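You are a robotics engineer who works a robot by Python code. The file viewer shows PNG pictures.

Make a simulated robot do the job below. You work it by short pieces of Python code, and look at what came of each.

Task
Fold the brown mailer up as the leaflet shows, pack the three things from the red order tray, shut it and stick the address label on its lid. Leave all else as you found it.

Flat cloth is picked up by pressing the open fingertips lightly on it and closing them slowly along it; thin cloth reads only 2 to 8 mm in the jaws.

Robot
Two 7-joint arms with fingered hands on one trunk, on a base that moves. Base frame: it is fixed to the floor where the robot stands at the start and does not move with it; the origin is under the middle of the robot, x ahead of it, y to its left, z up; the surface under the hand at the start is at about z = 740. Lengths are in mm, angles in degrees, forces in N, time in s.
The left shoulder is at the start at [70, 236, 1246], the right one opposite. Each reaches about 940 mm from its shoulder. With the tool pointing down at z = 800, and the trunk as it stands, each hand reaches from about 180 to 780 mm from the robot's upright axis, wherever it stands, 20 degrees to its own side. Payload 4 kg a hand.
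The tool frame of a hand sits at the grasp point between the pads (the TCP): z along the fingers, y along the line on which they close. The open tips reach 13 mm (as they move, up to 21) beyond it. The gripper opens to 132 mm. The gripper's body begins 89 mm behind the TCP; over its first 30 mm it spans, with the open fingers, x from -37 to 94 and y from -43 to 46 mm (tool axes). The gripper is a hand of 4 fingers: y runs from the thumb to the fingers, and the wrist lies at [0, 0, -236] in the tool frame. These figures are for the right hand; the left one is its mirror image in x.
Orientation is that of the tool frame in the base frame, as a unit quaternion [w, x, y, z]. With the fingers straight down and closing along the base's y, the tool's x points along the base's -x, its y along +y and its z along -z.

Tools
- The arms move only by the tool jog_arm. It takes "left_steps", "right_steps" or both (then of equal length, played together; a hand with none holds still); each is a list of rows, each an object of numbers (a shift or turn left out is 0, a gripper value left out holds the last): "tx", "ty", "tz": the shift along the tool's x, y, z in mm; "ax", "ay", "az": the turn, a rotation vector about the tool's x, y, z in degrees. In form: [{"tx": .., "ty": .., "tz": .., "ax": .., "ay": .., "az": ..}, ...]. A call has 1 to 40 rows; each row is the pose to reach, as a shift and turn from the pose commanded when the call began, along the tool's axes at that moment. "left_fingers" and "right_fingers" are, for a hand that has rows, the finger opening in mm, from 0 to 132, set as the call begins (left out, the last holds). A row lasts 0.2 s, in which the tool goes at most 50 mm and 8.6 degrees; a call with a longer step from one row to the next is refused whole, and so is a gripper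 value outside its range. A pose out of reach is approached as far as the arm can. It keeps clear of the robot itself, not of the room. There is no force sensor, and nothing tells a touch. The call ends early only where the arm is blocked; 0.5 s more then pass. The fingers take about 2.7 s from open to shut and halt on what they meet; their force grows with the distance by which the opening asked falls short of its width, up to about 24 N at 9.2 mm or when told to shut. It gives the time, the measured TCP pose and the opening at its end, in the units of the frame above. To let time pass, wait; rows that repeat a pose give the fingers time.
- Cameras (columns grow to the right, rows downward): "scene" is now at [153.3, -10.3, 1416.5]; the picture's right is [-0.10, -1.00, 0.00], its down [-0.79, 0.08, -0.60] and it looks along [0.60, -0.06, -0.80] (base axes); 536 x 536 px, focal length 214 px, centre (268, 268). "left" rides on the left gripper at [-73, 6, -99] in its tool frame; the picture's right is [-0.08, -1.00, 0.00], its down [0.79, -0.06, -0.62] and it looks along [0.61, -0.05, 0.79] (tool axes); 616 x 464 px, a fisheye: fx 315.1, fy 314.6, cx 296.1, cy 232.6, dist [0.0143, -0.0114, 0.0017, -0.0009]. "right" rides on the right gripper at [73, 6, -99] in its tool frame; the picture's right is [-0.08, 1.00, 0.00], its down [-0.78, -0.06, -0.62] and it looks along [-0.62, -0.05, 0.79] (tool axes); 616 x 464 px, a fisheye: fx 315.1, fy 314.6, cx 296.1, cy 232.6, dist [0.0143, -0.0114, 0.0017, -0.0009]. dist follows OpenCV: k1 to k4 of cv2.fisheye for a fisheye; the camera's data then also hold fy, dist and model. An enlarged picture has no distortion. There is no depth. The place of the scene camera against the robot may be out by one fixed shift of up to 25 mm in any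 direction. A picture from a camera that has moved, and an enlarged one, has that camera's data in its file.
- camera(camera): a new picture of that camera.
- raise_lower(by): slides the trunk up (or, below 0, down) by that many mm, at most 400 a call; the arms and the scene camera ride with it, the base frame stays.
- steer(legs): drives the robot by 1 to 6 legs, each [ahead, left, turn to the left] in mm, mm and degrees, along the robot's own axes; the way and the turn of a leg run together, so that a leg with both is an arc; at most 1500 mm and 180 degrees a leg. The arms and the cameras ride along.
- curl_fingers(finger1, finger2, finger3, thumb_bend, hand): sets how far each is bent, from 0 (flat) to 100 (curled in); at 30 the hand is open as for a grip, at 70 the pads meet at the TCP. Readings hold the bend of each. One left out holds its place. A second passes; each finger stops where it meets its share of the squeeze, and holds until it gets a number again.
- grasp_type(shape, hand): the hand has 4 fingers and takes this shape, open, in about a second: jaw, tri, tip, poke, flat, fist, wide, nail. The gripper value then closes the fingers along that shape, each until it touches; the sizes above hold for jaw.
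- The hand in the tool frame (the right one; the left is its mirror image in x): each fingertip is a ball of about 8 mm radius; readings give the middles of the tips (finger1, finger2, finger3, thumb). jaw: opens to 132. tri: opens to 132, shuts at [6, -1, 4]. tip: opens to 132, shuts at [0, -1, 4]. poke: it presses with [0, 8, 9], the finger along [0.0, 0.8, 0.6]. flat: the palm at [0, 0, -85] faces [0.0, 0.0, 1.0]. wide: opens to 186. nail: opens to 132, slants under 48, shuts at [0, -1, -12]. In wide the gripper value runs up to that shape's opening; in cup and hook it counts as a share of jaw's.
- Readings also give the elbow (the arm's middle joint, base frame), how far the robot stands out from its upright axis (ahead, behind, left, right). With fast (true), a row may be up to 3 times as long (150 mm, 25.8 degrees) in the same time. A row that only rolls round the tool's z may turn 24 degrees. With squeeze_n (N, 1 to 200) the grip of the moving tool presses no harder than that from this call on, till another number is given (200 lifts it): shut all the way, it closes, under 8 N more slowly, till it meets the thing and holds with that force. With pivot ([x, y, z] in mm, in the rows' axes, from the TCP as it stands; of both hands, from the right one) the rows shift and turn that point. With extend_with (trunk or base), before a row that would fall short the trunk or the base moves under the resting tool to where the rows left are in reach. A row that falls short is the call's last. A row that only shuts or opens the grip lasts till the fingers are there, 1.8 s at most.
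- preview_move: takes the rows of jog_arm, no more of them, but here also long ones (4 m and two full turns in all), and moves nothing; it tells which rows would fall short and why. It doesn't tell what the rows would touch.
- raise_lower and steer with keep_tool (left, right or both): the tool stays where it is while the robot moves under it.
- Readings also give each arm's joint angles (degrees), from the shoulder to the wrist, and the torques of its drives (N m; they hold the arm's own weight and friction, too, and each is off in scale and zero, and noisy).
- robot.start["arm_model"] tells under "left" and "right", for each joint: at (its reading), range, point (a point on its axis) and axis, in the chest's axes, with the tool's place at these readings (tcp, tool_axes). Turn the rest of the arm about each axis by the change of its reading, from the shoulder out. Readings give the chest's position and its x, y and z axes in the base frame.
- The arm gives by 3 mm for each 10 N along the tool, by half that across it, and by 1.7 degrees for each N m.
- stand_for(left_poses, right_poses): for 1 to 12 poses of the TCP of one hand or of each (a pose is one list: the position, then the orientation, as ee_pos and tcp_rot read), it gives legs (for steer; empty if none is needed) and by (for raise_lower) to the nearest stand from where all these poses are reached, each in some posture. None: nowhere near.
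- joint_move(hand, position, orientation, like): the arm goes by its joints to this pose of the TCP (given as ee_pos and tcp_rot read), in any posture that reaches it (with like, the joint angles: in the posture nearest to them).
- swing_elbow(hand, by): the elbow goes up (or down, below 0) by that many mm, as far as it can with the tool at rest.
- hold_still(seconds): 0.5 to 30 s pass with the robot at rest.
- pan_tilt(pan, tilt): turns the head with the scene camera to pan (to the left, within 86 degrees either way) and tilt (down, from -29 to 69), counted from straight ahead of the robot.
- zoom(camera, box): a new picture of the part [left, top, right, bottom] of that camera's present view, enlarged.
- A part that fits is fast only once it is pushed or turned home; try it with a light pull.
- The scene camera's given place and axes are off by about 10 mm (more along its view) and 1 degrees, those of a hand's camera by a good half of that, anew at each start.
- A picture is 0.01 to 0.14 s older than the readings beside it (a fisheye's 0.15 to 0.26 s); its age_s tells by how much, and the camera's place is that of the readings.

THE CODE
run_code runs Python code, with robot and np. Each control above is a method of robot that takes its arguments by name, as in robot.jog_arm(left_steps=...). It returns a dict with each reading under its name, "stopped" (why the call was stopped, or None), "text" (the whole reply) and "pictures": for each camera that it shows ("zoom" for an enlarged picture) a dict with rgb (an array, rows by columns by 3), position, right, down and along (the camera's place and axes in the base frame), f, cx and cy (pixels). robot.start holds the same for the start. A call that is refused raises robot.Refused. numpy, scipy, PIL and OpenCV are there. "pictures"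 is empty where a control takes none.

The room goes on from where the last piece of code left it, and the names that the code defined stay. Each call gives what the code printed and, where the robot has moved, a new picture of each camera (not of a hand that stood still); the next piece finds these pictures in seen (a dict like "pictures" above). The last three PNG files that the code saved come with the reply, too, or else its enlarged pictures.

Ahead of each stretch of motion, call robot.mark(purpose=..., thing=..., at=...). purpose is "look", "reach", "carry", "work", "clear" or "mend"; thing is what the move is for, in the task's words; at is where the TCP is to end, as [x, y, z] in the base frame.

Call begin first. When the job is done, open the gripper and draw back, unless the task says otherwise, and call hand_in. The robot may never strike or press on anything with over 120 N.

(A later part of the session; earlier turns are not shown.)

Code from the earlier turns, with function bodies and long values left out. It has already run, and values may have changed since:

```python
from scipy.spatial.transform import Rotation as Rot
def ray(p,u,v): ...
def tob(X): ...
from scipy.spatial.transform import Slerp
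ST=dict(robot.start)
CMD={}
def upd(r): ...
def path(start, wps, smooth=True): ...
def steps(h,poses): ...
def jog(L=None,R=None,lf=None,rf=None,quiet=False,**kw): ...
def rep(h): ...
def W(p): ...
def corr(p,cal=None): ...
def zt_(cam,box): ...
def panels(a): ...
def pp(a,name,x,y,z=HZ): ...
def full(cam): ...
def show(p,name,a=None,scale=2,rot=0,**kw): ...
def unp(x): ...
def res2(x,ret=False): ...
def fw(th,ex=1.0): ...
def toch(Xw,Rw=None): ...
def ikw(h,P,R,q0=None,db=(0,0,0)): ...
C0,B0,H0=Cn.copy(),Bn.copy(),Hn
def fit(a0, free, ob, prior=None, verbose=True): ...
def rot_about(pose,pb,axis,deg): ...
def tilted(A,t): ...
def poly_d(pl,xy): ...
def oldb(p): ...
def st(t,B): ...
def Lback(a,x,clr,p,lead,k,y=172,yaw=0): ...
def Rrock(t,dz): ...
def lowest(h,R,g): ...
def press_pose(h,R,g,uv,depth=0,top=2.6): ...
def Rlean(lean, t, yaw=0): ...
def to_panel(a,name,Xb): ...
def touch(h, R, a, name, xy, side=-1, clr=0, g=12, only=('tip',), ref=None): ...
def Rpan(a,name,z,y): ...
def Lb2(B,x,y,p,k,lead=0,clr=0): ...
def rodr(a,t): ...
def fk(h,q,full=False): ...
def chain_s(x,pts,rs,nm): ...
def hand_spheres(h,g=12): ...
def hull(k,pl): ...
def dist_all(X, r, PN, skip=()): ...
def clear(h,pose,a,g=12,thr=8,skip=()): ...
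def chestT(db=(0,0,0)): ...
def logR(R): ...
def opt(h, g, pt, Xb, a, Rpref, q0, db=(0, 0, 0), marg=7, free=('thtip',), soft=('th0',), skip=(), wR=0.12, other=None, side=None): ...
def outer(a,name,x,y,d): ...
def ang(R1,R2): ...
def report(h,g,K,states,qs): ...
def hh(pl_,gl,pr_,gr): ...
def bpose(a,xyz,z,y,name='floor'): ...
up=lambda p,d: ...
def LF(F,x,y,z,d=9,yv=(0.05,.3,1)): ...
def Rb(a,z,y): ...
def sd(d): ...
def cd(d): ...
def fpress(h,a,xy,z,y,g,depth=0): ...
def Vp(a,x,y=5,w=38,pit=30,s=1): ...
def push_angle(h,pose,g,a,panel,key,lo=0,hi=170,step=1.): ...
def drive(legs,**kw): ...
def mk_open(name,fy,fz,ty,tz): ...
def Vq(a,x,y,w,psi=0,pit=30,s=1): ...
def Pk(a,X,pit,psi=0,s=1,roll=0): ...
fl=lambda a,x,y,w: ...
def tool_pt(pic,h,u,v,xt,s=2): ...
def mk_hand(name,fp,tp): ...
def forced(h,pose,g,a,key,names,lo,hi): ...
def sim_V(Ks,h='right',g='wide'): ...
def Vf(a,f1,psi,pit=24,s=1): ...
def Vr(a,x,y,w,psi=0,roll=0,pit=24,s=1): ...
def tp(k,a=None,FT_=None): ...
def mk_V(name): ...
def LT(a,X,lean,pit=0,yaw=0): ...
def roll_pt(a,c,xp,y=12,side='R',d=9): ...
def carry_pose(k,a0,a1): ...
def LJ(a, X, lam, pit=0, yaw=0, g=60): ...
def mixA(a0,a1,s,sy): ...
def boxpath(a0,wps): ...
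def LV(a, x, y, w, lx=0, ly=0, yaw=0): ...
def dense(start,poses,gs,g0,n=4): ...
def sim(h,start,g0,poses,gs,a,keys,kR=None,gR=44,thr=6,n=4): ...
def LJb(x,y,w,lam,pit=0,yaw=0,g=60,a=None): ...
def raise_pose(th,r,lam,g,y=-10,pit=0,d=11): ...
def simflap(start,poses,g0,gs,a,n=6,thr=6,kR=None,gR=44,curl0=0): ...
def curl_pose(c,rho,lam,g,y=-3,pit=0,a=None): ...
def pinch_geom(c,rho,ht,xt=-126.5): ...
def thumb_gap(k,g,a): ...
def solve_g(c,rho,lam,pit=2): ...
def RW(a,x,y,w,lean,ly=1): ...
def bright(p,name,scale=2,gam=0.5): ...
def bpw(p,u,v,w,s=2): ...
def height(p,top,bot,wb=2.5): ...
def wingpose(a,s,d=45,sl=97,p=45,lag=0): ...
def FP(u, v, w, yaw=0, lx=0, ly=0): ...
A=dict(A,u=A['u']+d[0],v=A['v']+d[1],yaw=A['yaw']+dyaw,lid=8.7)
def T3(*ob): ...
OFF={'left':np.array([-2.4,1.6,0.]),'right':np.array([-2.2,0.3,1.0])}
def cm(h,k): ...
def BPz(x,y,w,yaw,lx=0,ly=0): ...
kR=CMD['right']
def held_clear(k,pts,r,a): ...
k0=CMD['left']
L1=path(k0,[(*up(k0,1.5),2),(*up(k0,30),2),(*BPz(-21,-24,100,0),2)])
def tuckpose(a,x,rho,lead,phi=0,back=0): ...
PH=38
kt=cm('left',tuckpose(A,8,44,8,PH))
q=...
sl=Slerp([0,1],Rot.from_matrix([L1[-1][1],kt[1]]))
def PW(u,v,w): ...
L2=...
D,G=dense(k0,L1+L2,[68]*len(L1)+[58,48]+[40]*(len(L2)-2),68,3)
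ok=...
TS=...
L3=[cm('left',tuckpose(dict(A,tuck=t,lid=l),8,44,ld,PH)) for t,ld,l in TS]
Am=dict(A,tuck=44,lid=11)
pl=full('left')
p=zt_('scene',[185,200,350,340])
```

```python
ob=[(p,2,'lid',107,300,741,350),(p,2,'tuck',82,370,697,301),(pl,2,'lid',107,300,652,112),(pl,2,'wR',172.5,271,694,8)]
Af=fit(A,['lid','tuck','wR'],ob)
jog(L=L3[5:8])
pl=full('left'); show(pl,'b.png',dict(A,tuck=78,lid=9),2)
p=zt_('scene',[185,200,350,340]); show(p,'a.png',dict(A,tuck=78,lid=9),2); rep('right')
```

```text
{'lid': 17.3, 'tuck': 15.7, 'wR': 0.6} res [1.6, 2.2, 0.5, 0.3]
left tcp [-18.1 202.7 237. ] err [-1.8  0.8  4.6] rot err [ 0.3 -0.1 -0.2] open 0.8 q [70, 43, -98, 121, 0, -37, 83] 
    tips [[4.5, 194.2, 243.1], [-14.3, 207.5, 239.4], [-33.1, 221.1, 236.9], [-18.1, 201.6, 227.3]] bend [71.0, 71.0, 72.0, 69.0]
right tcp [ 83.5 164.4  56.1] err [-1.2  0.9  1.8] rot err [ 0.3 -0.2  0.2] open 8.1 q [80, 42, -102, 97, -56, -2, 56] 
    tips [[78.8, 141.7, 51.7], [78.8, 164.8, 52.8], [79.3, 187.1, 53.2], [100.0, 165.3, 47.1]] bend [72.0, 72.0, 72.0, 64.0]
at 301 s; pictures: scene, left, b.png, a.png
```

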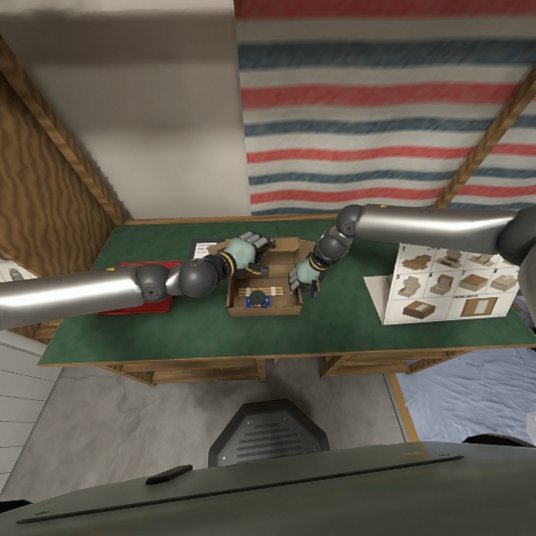

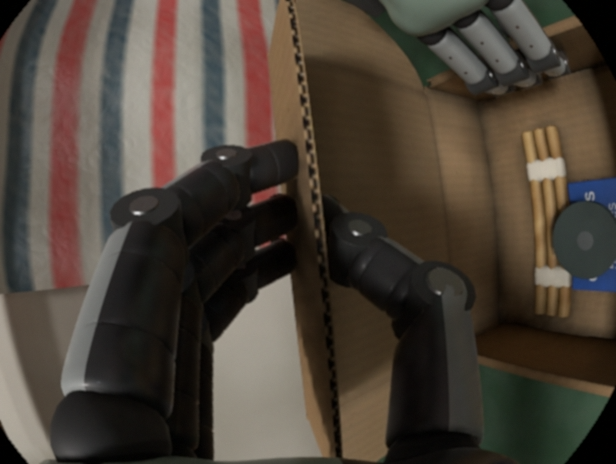

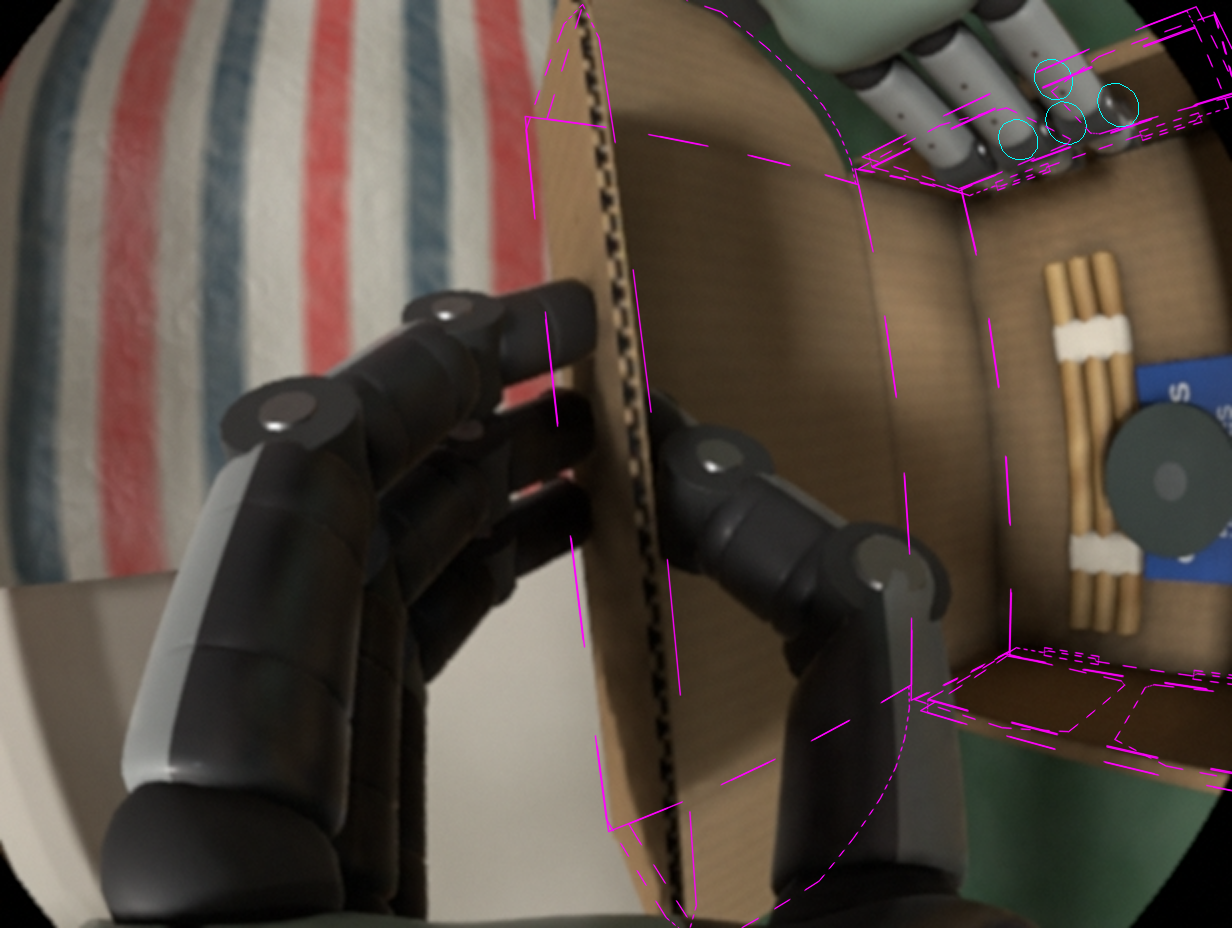

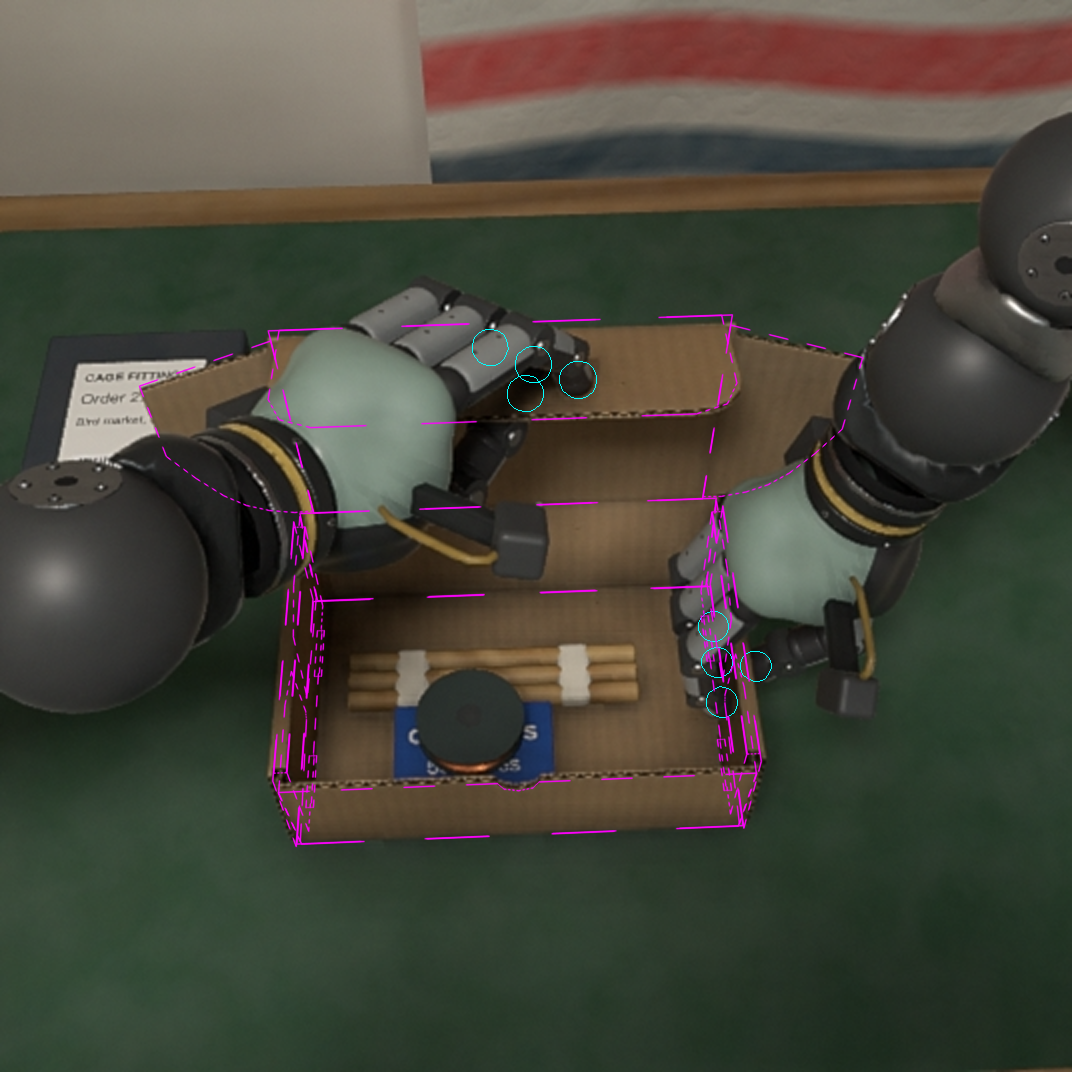

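```python
L4=[cm('left',tuckpose(dict(A,tuck=t,lid=l),8,44,ld,PH)) for t,ld,l in [(90,-21,9),(101,-25,9),(112,-29,9)]]
print(steps('left',L4))
jog(L=L4)
Am=dict(A,tuck=107,lid=9)
pl=full('left'); show(pl,'b.png',Am,2)
p=zt_('scene',[185,200,350,340]); show(p,'a.png',Am,2); rep('right')
```

```text
(np.float64(9.2), np.float64(8.6))
left tcp [-18.7 203.8 213.5] err [-2.4 -1.1  6.7] rot err [ 0.8 -0.7 -0.6] open 0.4 q [58, 37, -107, 114, 42, -31, 35] 
    tips [[4.3, 194.5, 212.8], [-14.6, 207.4, 217.2], [-32.3, 221.0, 222.7], [-19.6, 206.9, 200.7]] bend [71.0, 71.0, 71.0, 69.0]
right tcp [ 83.6 164.3  55.9] err [-1.1  0.9  1.6] rot err [ 0.5 -0.3  0.2] open 8.1 q [80, 42, -102, 97, -56, -2, 56] 
    tips [[78.8, 141.6, 51.4], [78.9, 164.8, 52.6], [79.4, 187.1, 53.1], [100.1, 165.3, 46.9]] bend [72.0, 72.0, 72.0, 64.0]
at 302 s; pictures: scene, left, b.png, a.png
```

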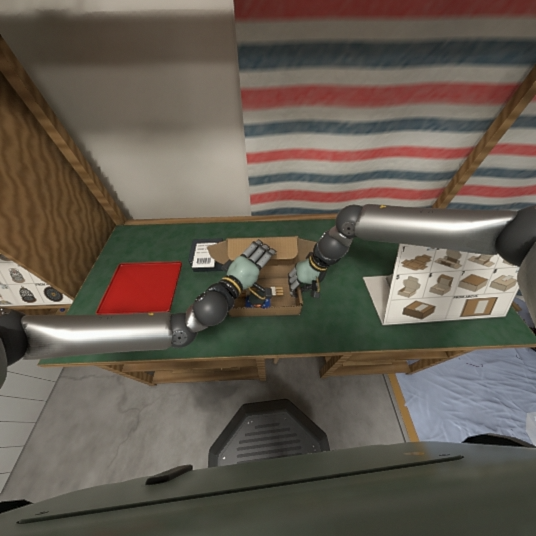

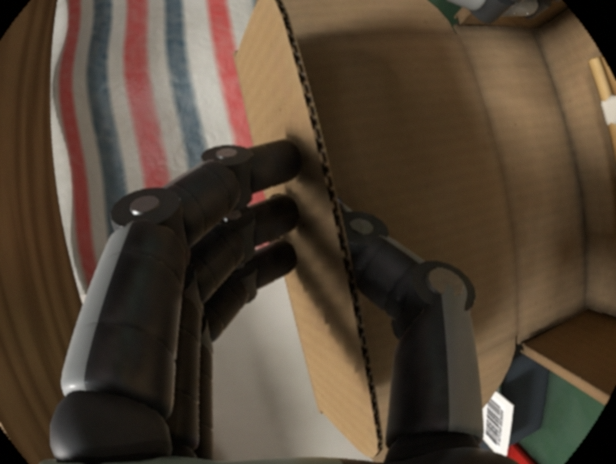

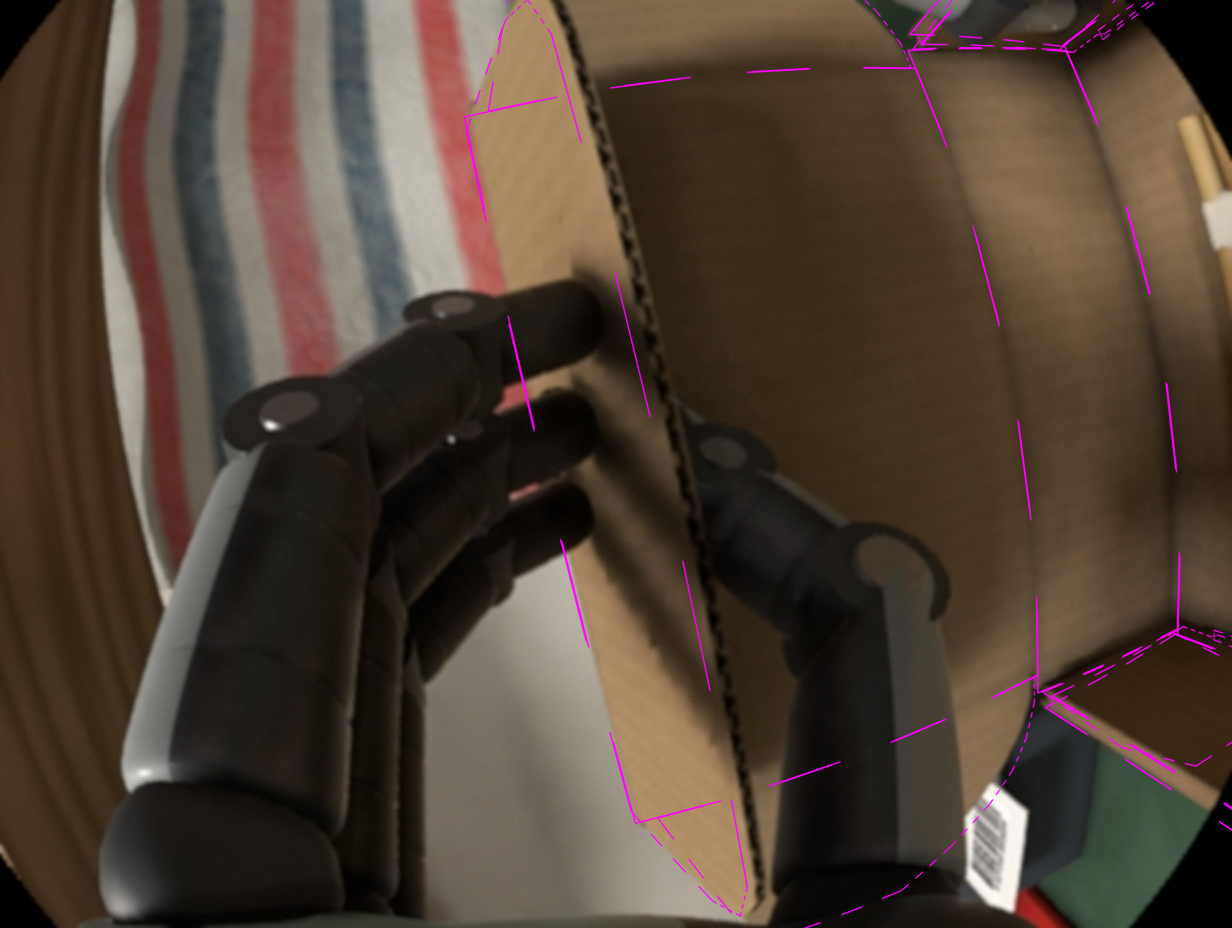

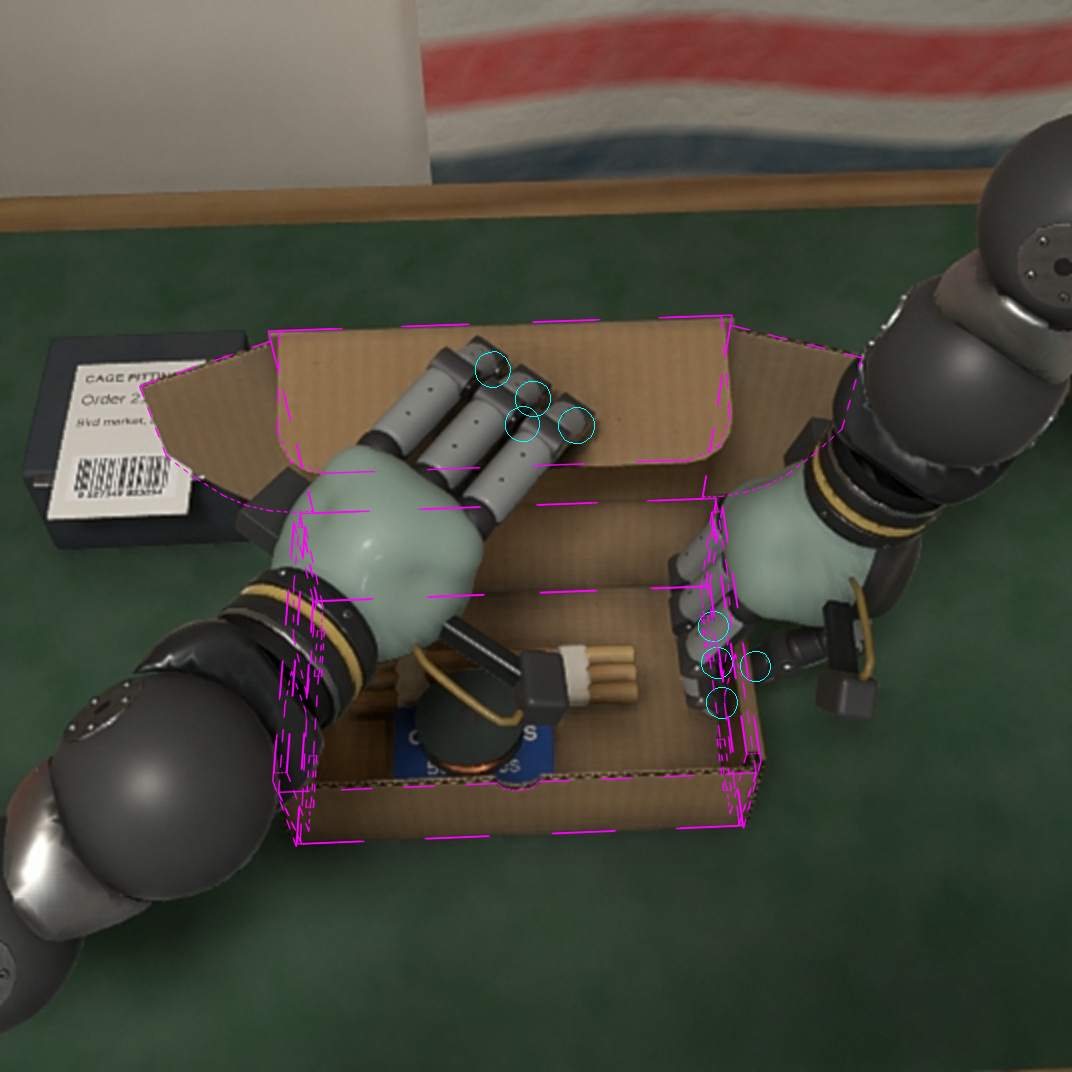

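```python
OFF['left']=np.array([-3.0,2.2,0.3]); OFF['right']=np.array([-1.6,0.7,1.3])
A=dict(A,tuck=56,lid=9,wL=5,wR=2.5,SL=88,SR=88)
def wingpose(a,s,d=45,sl=97,p=42,lag=0,back=0):
    nm='wR' if s>0 else 'wL'
    z=np.array([-s*cd(p),-sd(p),0]); P=W(pp(a,nm,s*(107+d),151+sl,0.5)); R_=Rpan(a,nm,z,[0,0,-1])
    R_=R_@Rot.from_euler('x',lag,degrees=True).as_matrix()
    return P-back*R_[:,2],R_
def act(h,k): return k[0]+B0@OFF[h],k[1]
def check(h,start,poses,gs,g0,a,thr=7,skip=(),n=3,ik_=True):
    D,G=dense(start,poses,gs,g0,n); q=ST[h+'_joint angles']; ok=True
    for i,(k,g) in enumerate(zip(D,G)):
        c=clear(h,act(h,k),a[min(i//n,len(a)-1)] if isinstance(a,list) else a,max(g,4),thr,skip); ep=0
        if ik_ and i%n==n-1: q,ep,_,_,_=ikw(h,*k,q)
        if c or ep>0.5: print(h,round(i/n,1),tob(k[0]).round(),c,ep); ok=False
    pr=start; ml=ma=0
    for k in poses: ml=max(ml,np.linalg.norm(k[0]-pr[0])); ma=max(ma,np.degrees(Rot.from_matrix(pr[1].T@k[1]).magnitude())); pr=k
    print(h,len(poses),'rows, steps',round(ml,1),round(ma,1),'q end',np.round(q).astype(int).tolist())
    return ok and ml<=50 and ma<=8.6
kwL=cm('left',wingpose(A,-1,d=46,lag=-12)); kwR=cm('right',wingpose(A,1,d=46,lag=-12))
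preL=cm('left',wingpose(A,-1,d=46,lag=-12,back=72)); preR=cm('right',wingpose(A,1,d=46,lag=-12,back=72))
k0=CMD['left']
t1_=cm('left',tuckpose(dict(A,tuck=92),8,47,-13,PH)); t2_=cm('left',tuckpose(dict(A,tuck=80),8,47,-5,PH,back=25)); t3_=cm('left',tuckpose(dict(A,tuck=76),8,47,-4,PH,back=70))
slL=Slerp([0,1],Rot.from_matrix([t3_[1],preL[1]])); print(np.degrees(Rot.from_matrix(t3_[1].T@preL[1]).magnitude()))
LL=path(k0,[(*t1_,2),(*t2_,2),(*t3_,2),(PW(-190,165,240),slL(0.55).as_matrix(),5),(*preL,4),(*kwL,4)])
check('left',k0,LL[:2],[10,20],0,A,skip=('tuck',))
check('left',LL[1],LL[2:],[30]+[40]*(len(LL)-3),20,A)
kr0=CMD['right']
r1_=cm('right',RW(A,116,-8,60,18)); r2_=cm('right',RW(A,140,-10,125,24))
slR=Slerp([0,1],Rot.from_matrix([r2_[1],preR[1]])); print(np.degrees(Rot.from_matrix(r2_[1].T@preR[1]).magnitude()))
RR=path(kr0,[(kr0[0]+[0,0,1.],kr0[1],2),(*r2_,3),(W(fl(A,205,15,195)),slR(0.6).as_matrix(),7),(*preR,5),(*kwR,4)])
check('right',RR[1],RR[2:],[36]+[40]*(len(RR)-3),28,A)
```

```text
66.07936617473624
left 2 rows, steps 8.6 6.1 q end [29, 37, -66, 116, 13, -26, 36]
left 0.0 [-19. 196. 224.] {'tuck': ('f21', -10)} 0
left 0.3 [-21. 193. 227.] {'tuck': ('f21', -9)} 0
left 0.7 [-23. 191. 229.] {'tuck': ('f20', -9)} 0.0
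left 1.0 [-26. 187. 231.] {'tuck': ('f20', -8)} 0
left 1.3 [-29. 183. 234.] {'tuck': ('f2tip', -8)} 0
left 1.7 [-32. 180. 236.] {'tuck': ('f2tip', -6)} 0.0
left 2.0 [-37. 173. 239.] {'tuck': ('f2tip', -3)} 0
left 2.3 [-41. 167. 242.] {'tuck': ('f3tip', -2)} 0
left 2.7 [-45. 161. 245.] {'tuck': ('f3tip', -1)} 0.0
left 3.0 [-50. 156. 247.] {'tuck': ('f3tip', 2)} 0
left 3.3 [-55. 151. 248.] {'tuck': ('f3tip', 6)} 0
left 5.3 [-97. 144. 248.] {'tuck': ('f3tip', 6)} 0
left 17 rows, steps 30.8 7.4 q end [58, 48, -64, 90, -51, 10, 128]
96.68461560825321
right 0.0 [ 87. 163.  60.] {'SR': ('thtip', 5)} 0
right 19 rows, steps 31.9 8.3 q end [52, 58, -58, 94, -49, 12, 128]
at 302 s; pictures: none, as the robot has not moved
```

```python
t1_=cm('left',tuckpose(dict(A,tuck=90),8,45,-13,PH)); t2_=cm('left',tuckpose(dict(A,tuck=68),8,47,3,PH,back=8)); t3_=cm('left',tuckpose(dict(A,tuck=62),8,47,6,PH,back=68))
slL=Slerp([0,1],Rot.from_matrix([t3_[1],preL[1]]))
LL=path(k0,[(*t1_,2),(*t2_,2),(*t3_,3),(PW(-190,180,250),slL(0.55).as_matrix(),5),(*preL,5),(*kwL,4)])
ok=check('left',LL[3],LL[4:],[40]*(len(LL)-4),36,dict(A,tuck=54),thr=3)
print(steps('left',LL))
RR=path(kr0,[(kr0[0]+[0,0,1.],kr0[1],2),(*r2_,3),(W(fl(A,205,15,195)),slR(0.6).as_matrix(),7),(*preR,5),(*kwR,4)])
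if ok and steps('left',LL)[1]<=8.6:
    robot.mark(purpose='reach',thing='brown mailer (lid wings)',at=kwL[0].round().tolist())
    jog(L=LL[:17],R=RR[:17],lf=42,rf=42)
    p=zt_('scene',[175,200,360,340]); show(p,'a.png',A,2)
    pl=full('left'); show(pl,'b.png',A,2)
    pr_=full('right'); show(pr_,'c.png',A,2)
```

```text
left 0.0 [-25. 191. 246.] {'tuck': ('f1tip', 3)} 0
left 17 rows, steps 32.7 6.4 q end [58, 48, -64, 90, -51, 10, 128]
(np.float64(32.7), np.float64(6.8))
at 302 s; pictures: none, as the robot has not moved
```

```python
robot.mark(purpose='reach',thing='brown mailer (lid wings)',at=kwL[0].round().tolist())
jog(L=LL[:17],R=RR[:17],lf=42,rf=42)
p=zt_('scene',[175,200,360,340]); show(p,'a.png',A,2)
pl=full('left'); show(pl,'b.png',A,2)
pr_=full('right'); show(pr_,'c.png',A,2)
```

```text
left tcp [-232.   225.5  218.3] err [-3.3  2.7 -0.5] rot err [0.  0.  0.3] open 41.2 q [84, 60, -95, 98, -36, 21, 140] 
    tips [[-220.7, 255.4, 238.4], [-236.1, 255.3, 220.2], [-251.6, 254.2, 203.8], [-221.6, 197.2, 210.1]] bend [57.0, 57.0, 57.0, 58.0]
right tcp [176.4 227.9 221.2] err [-2.  -1.3  3.1] rot err [ 0.5 -0.1  0.3] open 41.2 q [72, 71, -81, 102, -41, 21, 136] 
    tips [[162.6, 256.9, 240.6], [177.9, 257.2, 223.6], [194.8, 257.7, 206.4], [167.7, 198.8, 212.6]] bend [57.0, 58.0, 57.0, 57.0]
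at 306 s; pictures: scene, right, left, a.png, b.png, c.png
```

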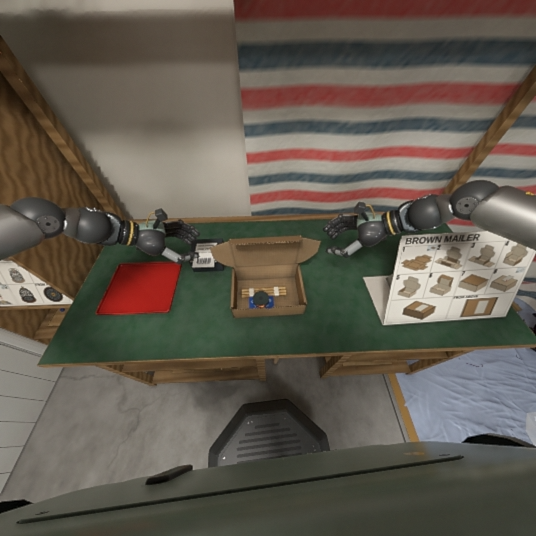

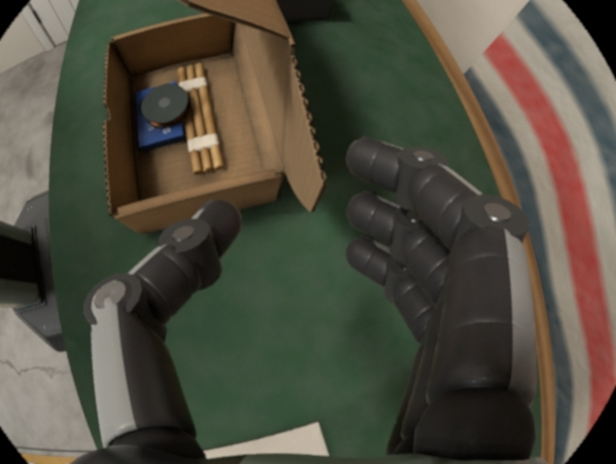

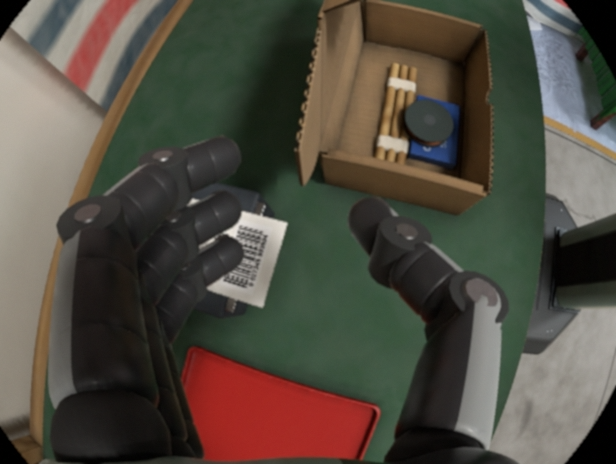

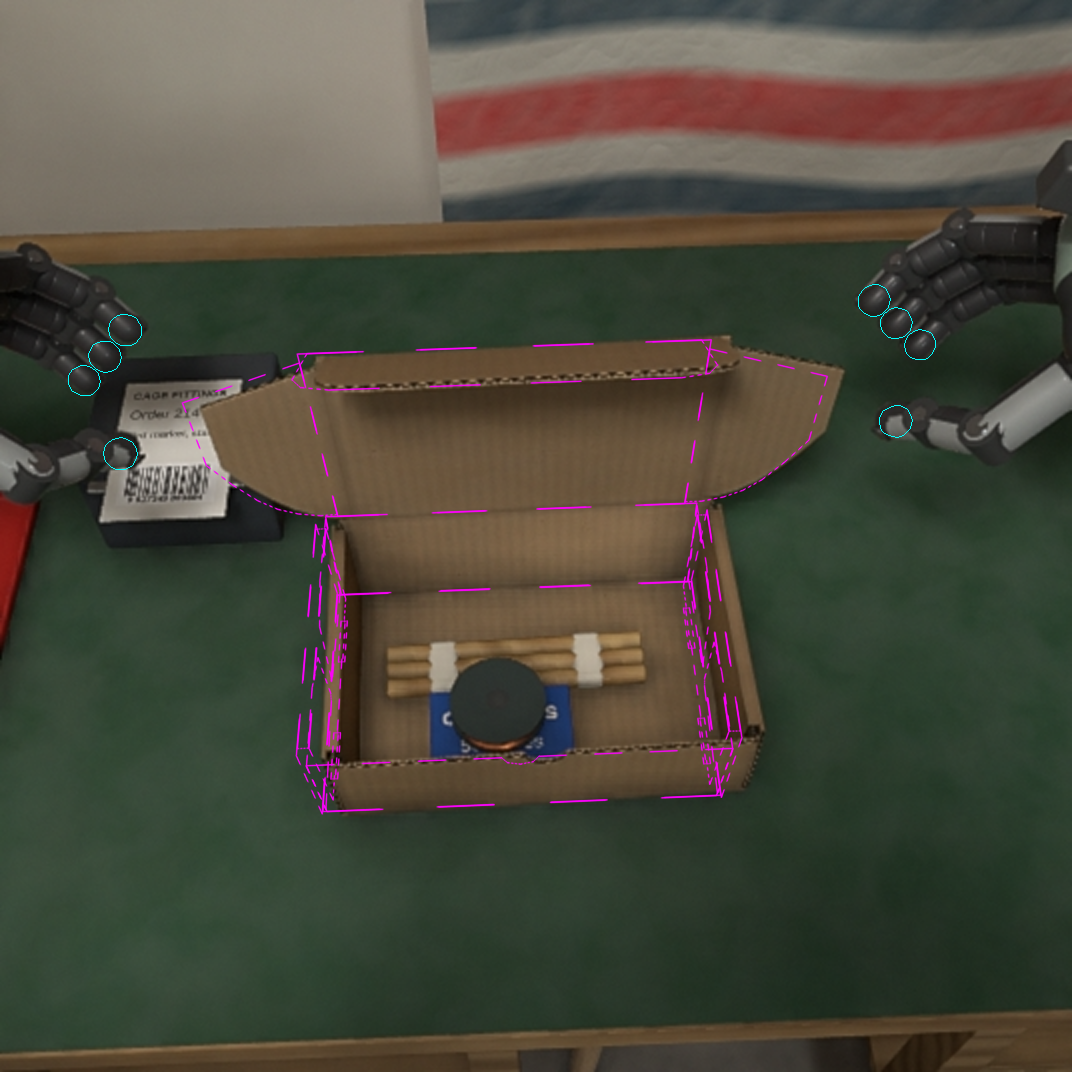

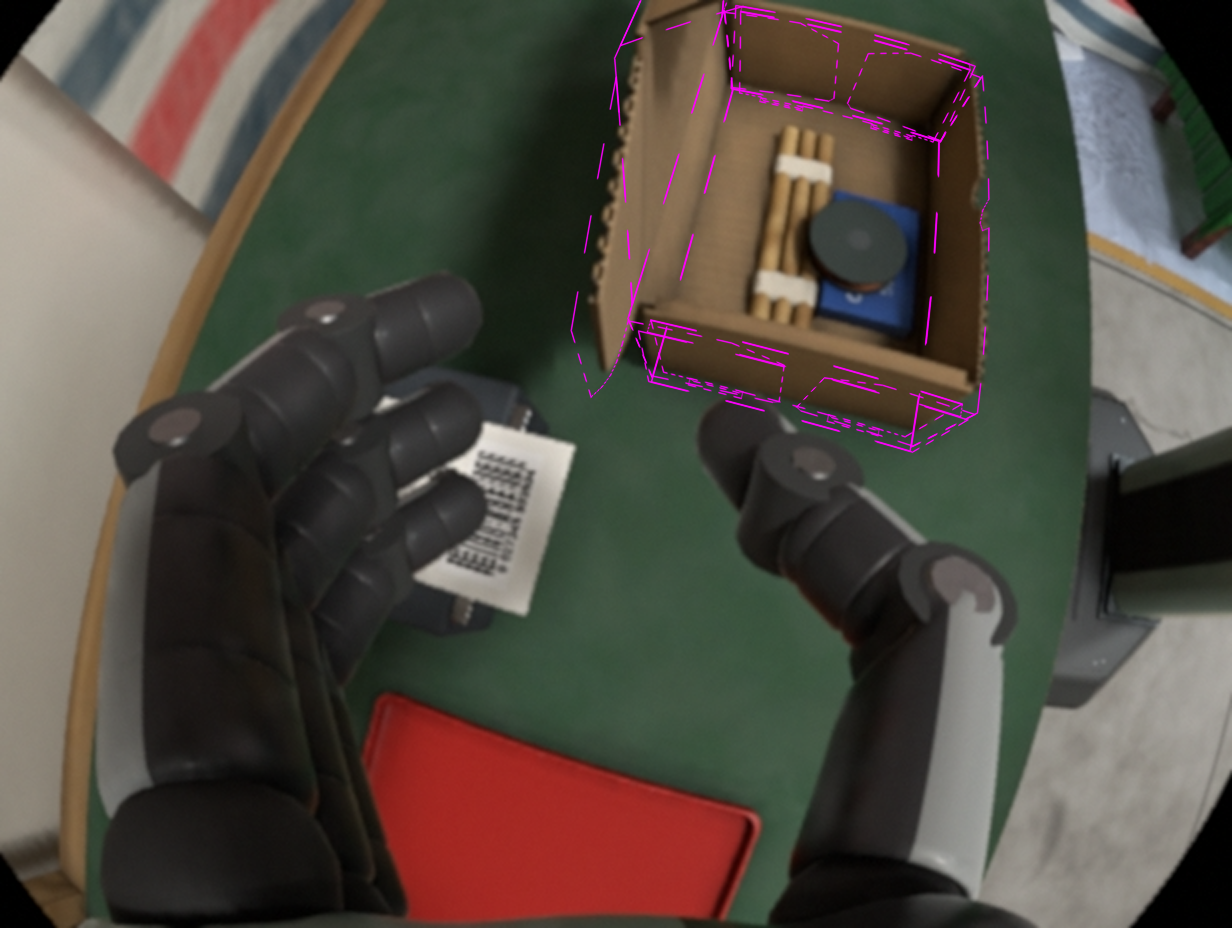

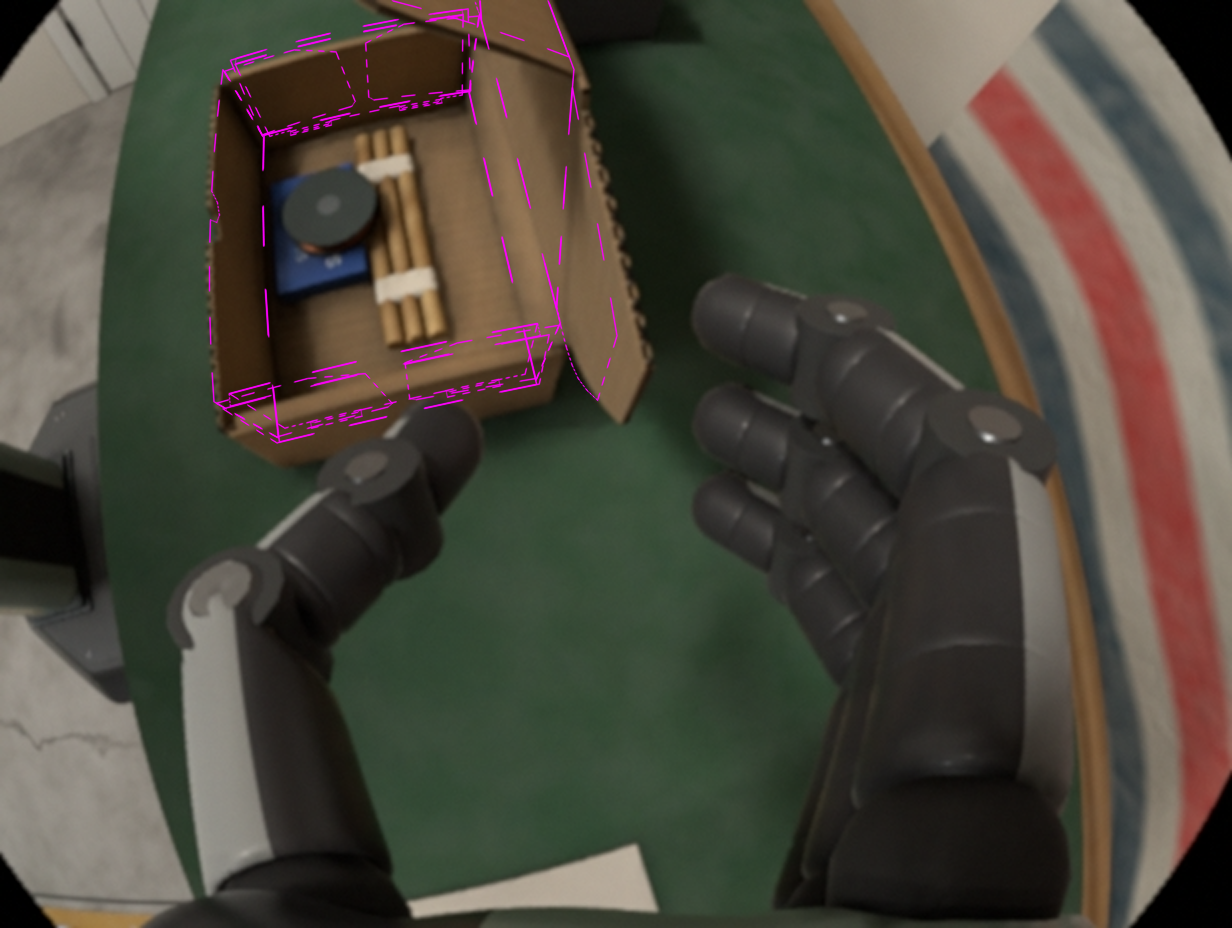

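```python
lab2=pl
ob=[(p,2,'floor',-117,-77.5,345,814,0),(p,2,'floor',117,-77.5,746,789,0),(p,2,'floor',-110,74.5,362,597,3),(p,2,'wL',-172.5,271,201,408),(p,2,'wR',172.5,271,844,370),(p,2,'wR',172.5,215,826,434),(p,2,'lid',107,300,731,336),(p,2,'F',114.5,-150.5,752,737),(p,2,'F',-114.5,-150.5,332,766),
    (pl,2,'wL',-172.5,215,607,371),(pl,2,'wL',-172.5,271,594,305),(pr_,2,'wR',172.5,215,624,421),(pr_,2,'wR',172.5,271,650,362),(pr_,2,'floor',117,77.5,553,402,0),(pr_,2,'floor',117,-77.5,283,465,0),(pr_,2,'lid',107,300,586,76),(p,2,'tuck',-82,370,345,385),(p,2,'tuck',82,370,700,374)]
A=fit(A,['u','v','yaw','lid','wL','wR','tuck','F'],ob,prior={'F':3,'wL':4,'wR':4})
show(p,'a.png',A,2)
```

```text
{'u': -16.3, 'v': 173.0, 'yaw': 1.5, 'lid': 9.9, 'wL': 4.1, 'wR': 1.1, 'tuck': 53.0, 'F': 85.6} res [0.9, 2.7, 1.0, 0.9, 1.1, 2.3, 1.1, 2.2, 1.0, 0.3, 1.7, 1.2, 1.6, 2.9, 2.6, 4.8, 3.5, 3.0]
at 306 s; pictures: a.png
```

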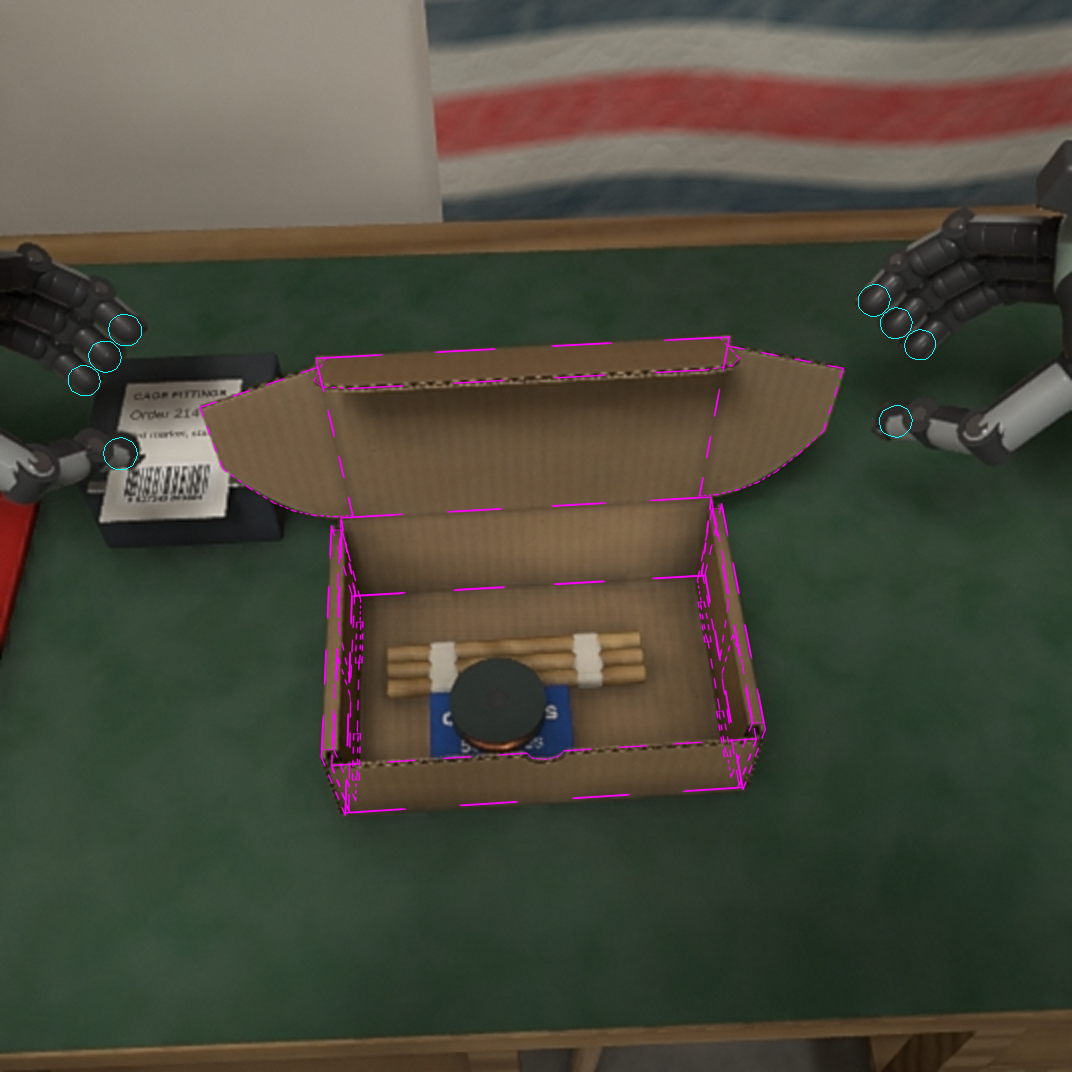

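```python
kwL=cm('left',wingpose(A,-1,d=46,lag=-12)); kwR=cm('right',wingpose(A,1,d=46,lag=-12))
LL=path(CMD['left'],[(*cm('left',wingpose(A,-1,d=46,lag=-12,back=48)),2),(*kwL,3)])
RR=path(CMD['right'],[(*cm('right',wingpose(A,1,d=46,lag=-12,back=48)),2),(*kwR,3)])
ok=check('left',CMD['left'],LL,[42]*5,42,A)&check('right',CMD['right'],RR,[42]*5,42,A)
WS=[(8,-16,10),(15,-17,11),(24,-15,11),(35,-10,10),(47,-3,9),(59,4,8),(70,11,7),(81,18,6),(91,24,6),(100,30,6)]
def wrow(t,lag,lid,comp):
    a=dict(A,wL=t,wR=t,lid=lid); ex=B0@panels(A)['floor'][0][:3,0]; out=[]
    for h,s in(('left',-1),('right',1)):
        P,R_=wingpose(a,s,d=46,lag=lag); out.append(cm(h,(P-s*comp*ex,R_)))
    return out+[a]
WR_=[wrow(t,lg,l,c) for (t,lg,l),c in zip(WS,[2,4,5,5,4.5,4,3.5,3,3,2.5])]+[wrow(100,30,l,2.5) for l in (13,20,27,34,41,46)]
qL=ST['left_joint angles']; qR=ST['right_joint angles']; pr=(kwL,kwR)
for kl,kr,a in WR_:
    qL,e1,_,_,_=ikw('left',*kl,qL); qR,e2,_,_,_=ikw('right',*kr,qR)
    print(a['wL'],a['lid'],round(np.degrees(Rot.from_matrix(pr[0][1].T@kl[1]).magnitude()),1),clear('left',act('left',kl),a,4,10,skip=('wL',)),clear('right',act('right',kr),a,4,10,skip=('wR',)),hh(kl,4,kr,4)[2],qL.round().astype(int).tolist(),e1,qR.round().astype(int).tolist(),e2); pr=(kl,kr)
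if ok:
    jog(L=LL,R=RR)
    jog(L=[kwL],R=[kwR],lf=0,rf=0,squeeze_n=200)
    p=zt_('scene',[175,200,360,340]); show(p,'a.png',A,2)
```

```text
left 5 rows, steps 16.6 0.5 q end [56, 47, -62, 92, -50, 7, 128]
right 0.7 [176. 237. 211.] {'leaflet': ('wrist', 16)} 0.0
right 1.0 [175. 238. 208.] {'leaflet': ('wrist', 13)} 0
right 1.3 [173. 240. 205.] {'leaflet': ('wrist', 11)} 0
right 1.7 [171. 242. 202.] {'leaflet': ('wrist', 8)} 0.0
right 2.0 [168. 243. 199.] {'leaflet': ('wrist', 7)} 0
right 2.3 [165. 244. 196.] {'leaflet': ('wrist', 6)} 0
right 2.7 [163. 245. 193.] {'leaflet': ('wrist', 5)} 0.0
right 3.0 [159. 246. 190.] {'leaflet': ('wrist', 6)} 0
right 3.3 [155. 248. 186.] {'leaflet': ('wrist', 7)} 0
right 3.7 [151. 249. 183.] {'leaflet': ('wrist', 8)} 0.0
right 4.0 [146. 251. 179.] {'leaflet': ('wrist', 8)} 0
right 4.3 [141. 252. 176.] {'leaflet': ('wrist', 7)} 0
right 4.7 [136. 254. 172.] {'leaflet': ('wrist', 7)} 0.0
right 5 rows, steps 18.9 1.5 q end [55, 59, -63, 91, -49, 16, 125]
8 10 7.4 {} {} 254 [52, 51, -62, 99, -43, -1, 133] 0.0 [46, 63, -57, 102, -40, 5, 132] 0.0
15 11 7.9 {} {} 251 [35, 46, -41, 106, -47, -16, 131] 0.0 [28, 59, -36, 108, -43, -8, 132] 0.0
24 11 7.6 {} {} 249 [26, 40, -30, 110, -51, -27, 133] 0.0 [17, 52, -22, 113, -48, -19, 134] 0.0
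35 10 8.4 {} {} 237 [23, 36, -26, 112, -55, -34, 141] 0.0 [14, 46, -16, 115, -53, -27, 141] 0.0
47 9 8.7 {} {} 220 [22, 32, -23, 114, -59, -40, 150] 0.0 [13, 44, -14, 117, -56, -32, 151] 0.0
59 8 8.6 {} {} 199 [20, 27, -20, 115, -62, -45, 157] 0.0 [13, 40, -12, 118, -59, -36, 160] 0.0
70 7 7.8 {} {} 179 [17, 22, -16, 115, -65, -50, 162] 0.0 [12, 36, -10, 119, -62, -40, 166] 0.0
81 6 7.7 {} {} 160 [14, 14, -10, 115, -66, -55, 162] 0.0 [10, 30, -6, 120, -64, -45, 170] 0.0
91 6 6.8 {} {} 140 [7, 2, -4, 117, -60, -62, 150] 0.0 [6, 19, 0, 121, -64, -51, 166] 0.0
100 6 6.1 {} {} 126 [3, 1, -6, 118, -46, -62, 143] 0.0 [2, 10, 5, 122, -60, -55, 158] 0.0
100 13 7.0 {} {} 126 [-3, 8, -14, 121, -25, -52, 131] 0.0 [-8, 9, 2, 125, -40, -48, 139] 0.0
100 20 7.0 {} {} 126 [-7, 14, -21, 121, -10, -41, 122] 0.0 [-15, 14, -3, 125, -23, -37, 128] 0.0
100 27 7.0 {} {} 126 [-10, 20, -27, 120, 1, -29, 117] 0.0 [-19, 19, -10, 123, -10, -25, 121] 0.0
100 34 7.0 {} {} 126 [-10, 23, -33, 116, 10, -17, 114] 0.0 [-20, 25, -17, 120, 2, -13, 117] 0.0
100 41 7.0 {} {} 126 [-10, 25, -37, 111, 16, -5, 112] 0.0 [-19, 30, -26, 115, 14, -1, 116] 0.0
100 46 5.0 {'SL': ('f31', 8), 'rL': ('f31', 7), 'IL': ('f30', 9)} {'SR': ('f31', 8), 'rR': ('f31', 7), 'IR': ('f30', 9)} 126 [-11, 24, -39, 107, 18, 4, 110] 0.0 [-19, 29, -28, 110, 17, 7, 114] 0.0
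at 306 s; pictures: none, as the robot has not moved
```

```python
z5=zt_('scene',[360,200,536,340]); show(z5,'a.png',None,2); print(ST['right_elbow'],tob(np.array(ST['right_elbow'])))
```

```text
[562.5, -730.5, 1208.3] [ 514.43402139 -124.24395852  467.1       ]
at 306 s; pictures: a.png
```

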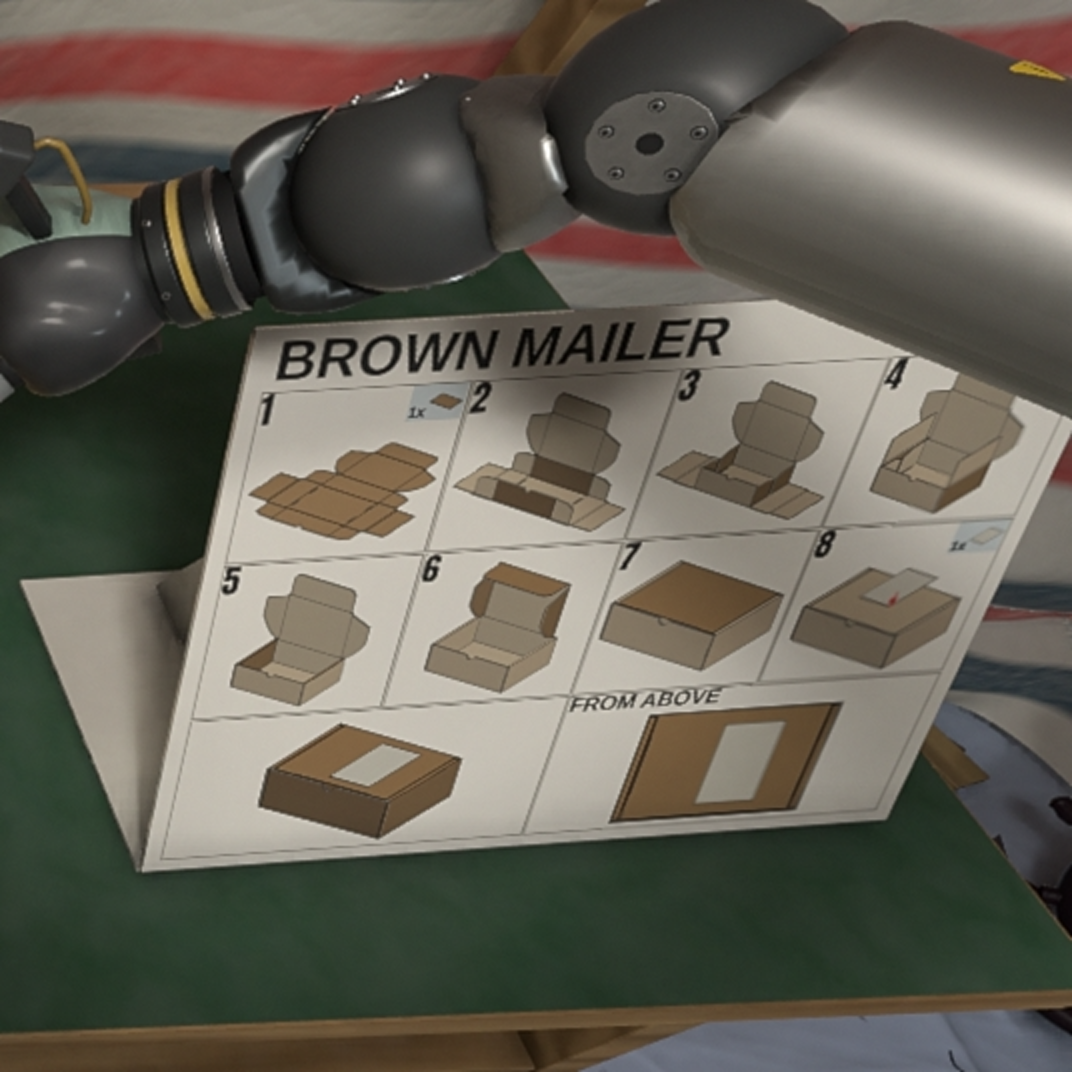

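```python
BLl=bpw(z5,141,871,3); BRl=bpw(z5,885,820,3); e=(BRl-BLl)/np.linalg.norm(BRl-BLl)
o,d=ray(corr(z5),255/2,327/2); o=tob(o); d=d@B0; t=(BLl-o)@e/(d@e); TLl=o+t*d
print(BLl.round(),BRl.round(),TLl.round(),bpw(z5,20,580,3).round())
LF=np.array([BLl+(BRl-BLl)*a_+(TLl-BLl)*b_ for a_ in np.linspace(0,1,30) for b_ in np.linspace(0,1,20)])
def armclear(h,k,q,pts):
    q,ep,er,elb,wr=ikw(h,*k,q); seg=np.array([wr+(elb-wr)*t for t in np.linspace(0,1,15)])
    S,nm=hand_spheres(h,40); X=tob(k[0]+S[:,:3]@k[1].T)
    return q,round((np.linalg.norm(seg[:,None]-pts[None],axis=2)).min()-55),round((np.linalg.norm(X[:,None]-pts[None],axis=2)-S[:,3:4]).min()),elb,wr
q=ST['right_joint angles']
for k in [CMD['right']]+RR+[w[1] for w in WR_[:8]]:
    q,a_,b_,elb,wr=armclear('right',k,q,LF); print(a_,b_,elb,wr)
```

```text
[360.  47.   3.] [780.  59.   3.] [356. 198. 263.] [353. 238.   3.]
57 36 [ 508. -125.  435.] [348. 165. 370.]
47 32 [ 503. -116.  433.] [347. 175. 362.]
37 26 [ 497. -108.  430.] [344. 183. 353.]
29 23 [ 492. -102.  422.] [335. 187. 344.]
24 24 [484. -96. 413.] [323. 191. 334.]
21 24 [475. -88. 403.] [309. 195. 323.]
38 41 [ 481. -127.  361.] [295. 154. 317.]
64 67 [ 474. -156.  323.] [279. 122. 312.]
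90 89 [ 458. -174.  292.] [262.  99. 311.]
110 107 [ 445. -179.  276.] [246.  87. 316.]
125 121 [ 433. -178.  264.] [233.  80. 321.]
139 135 [ 417. -180.  249.] [220.  73. 323.]
150 146 [ 398. -182.  234.] [210.  68. 324.]
160 156 [ 368. -190.  213.] [199.  63. 322.]
at 306 s; pictures: none, as the robot has not moved
```

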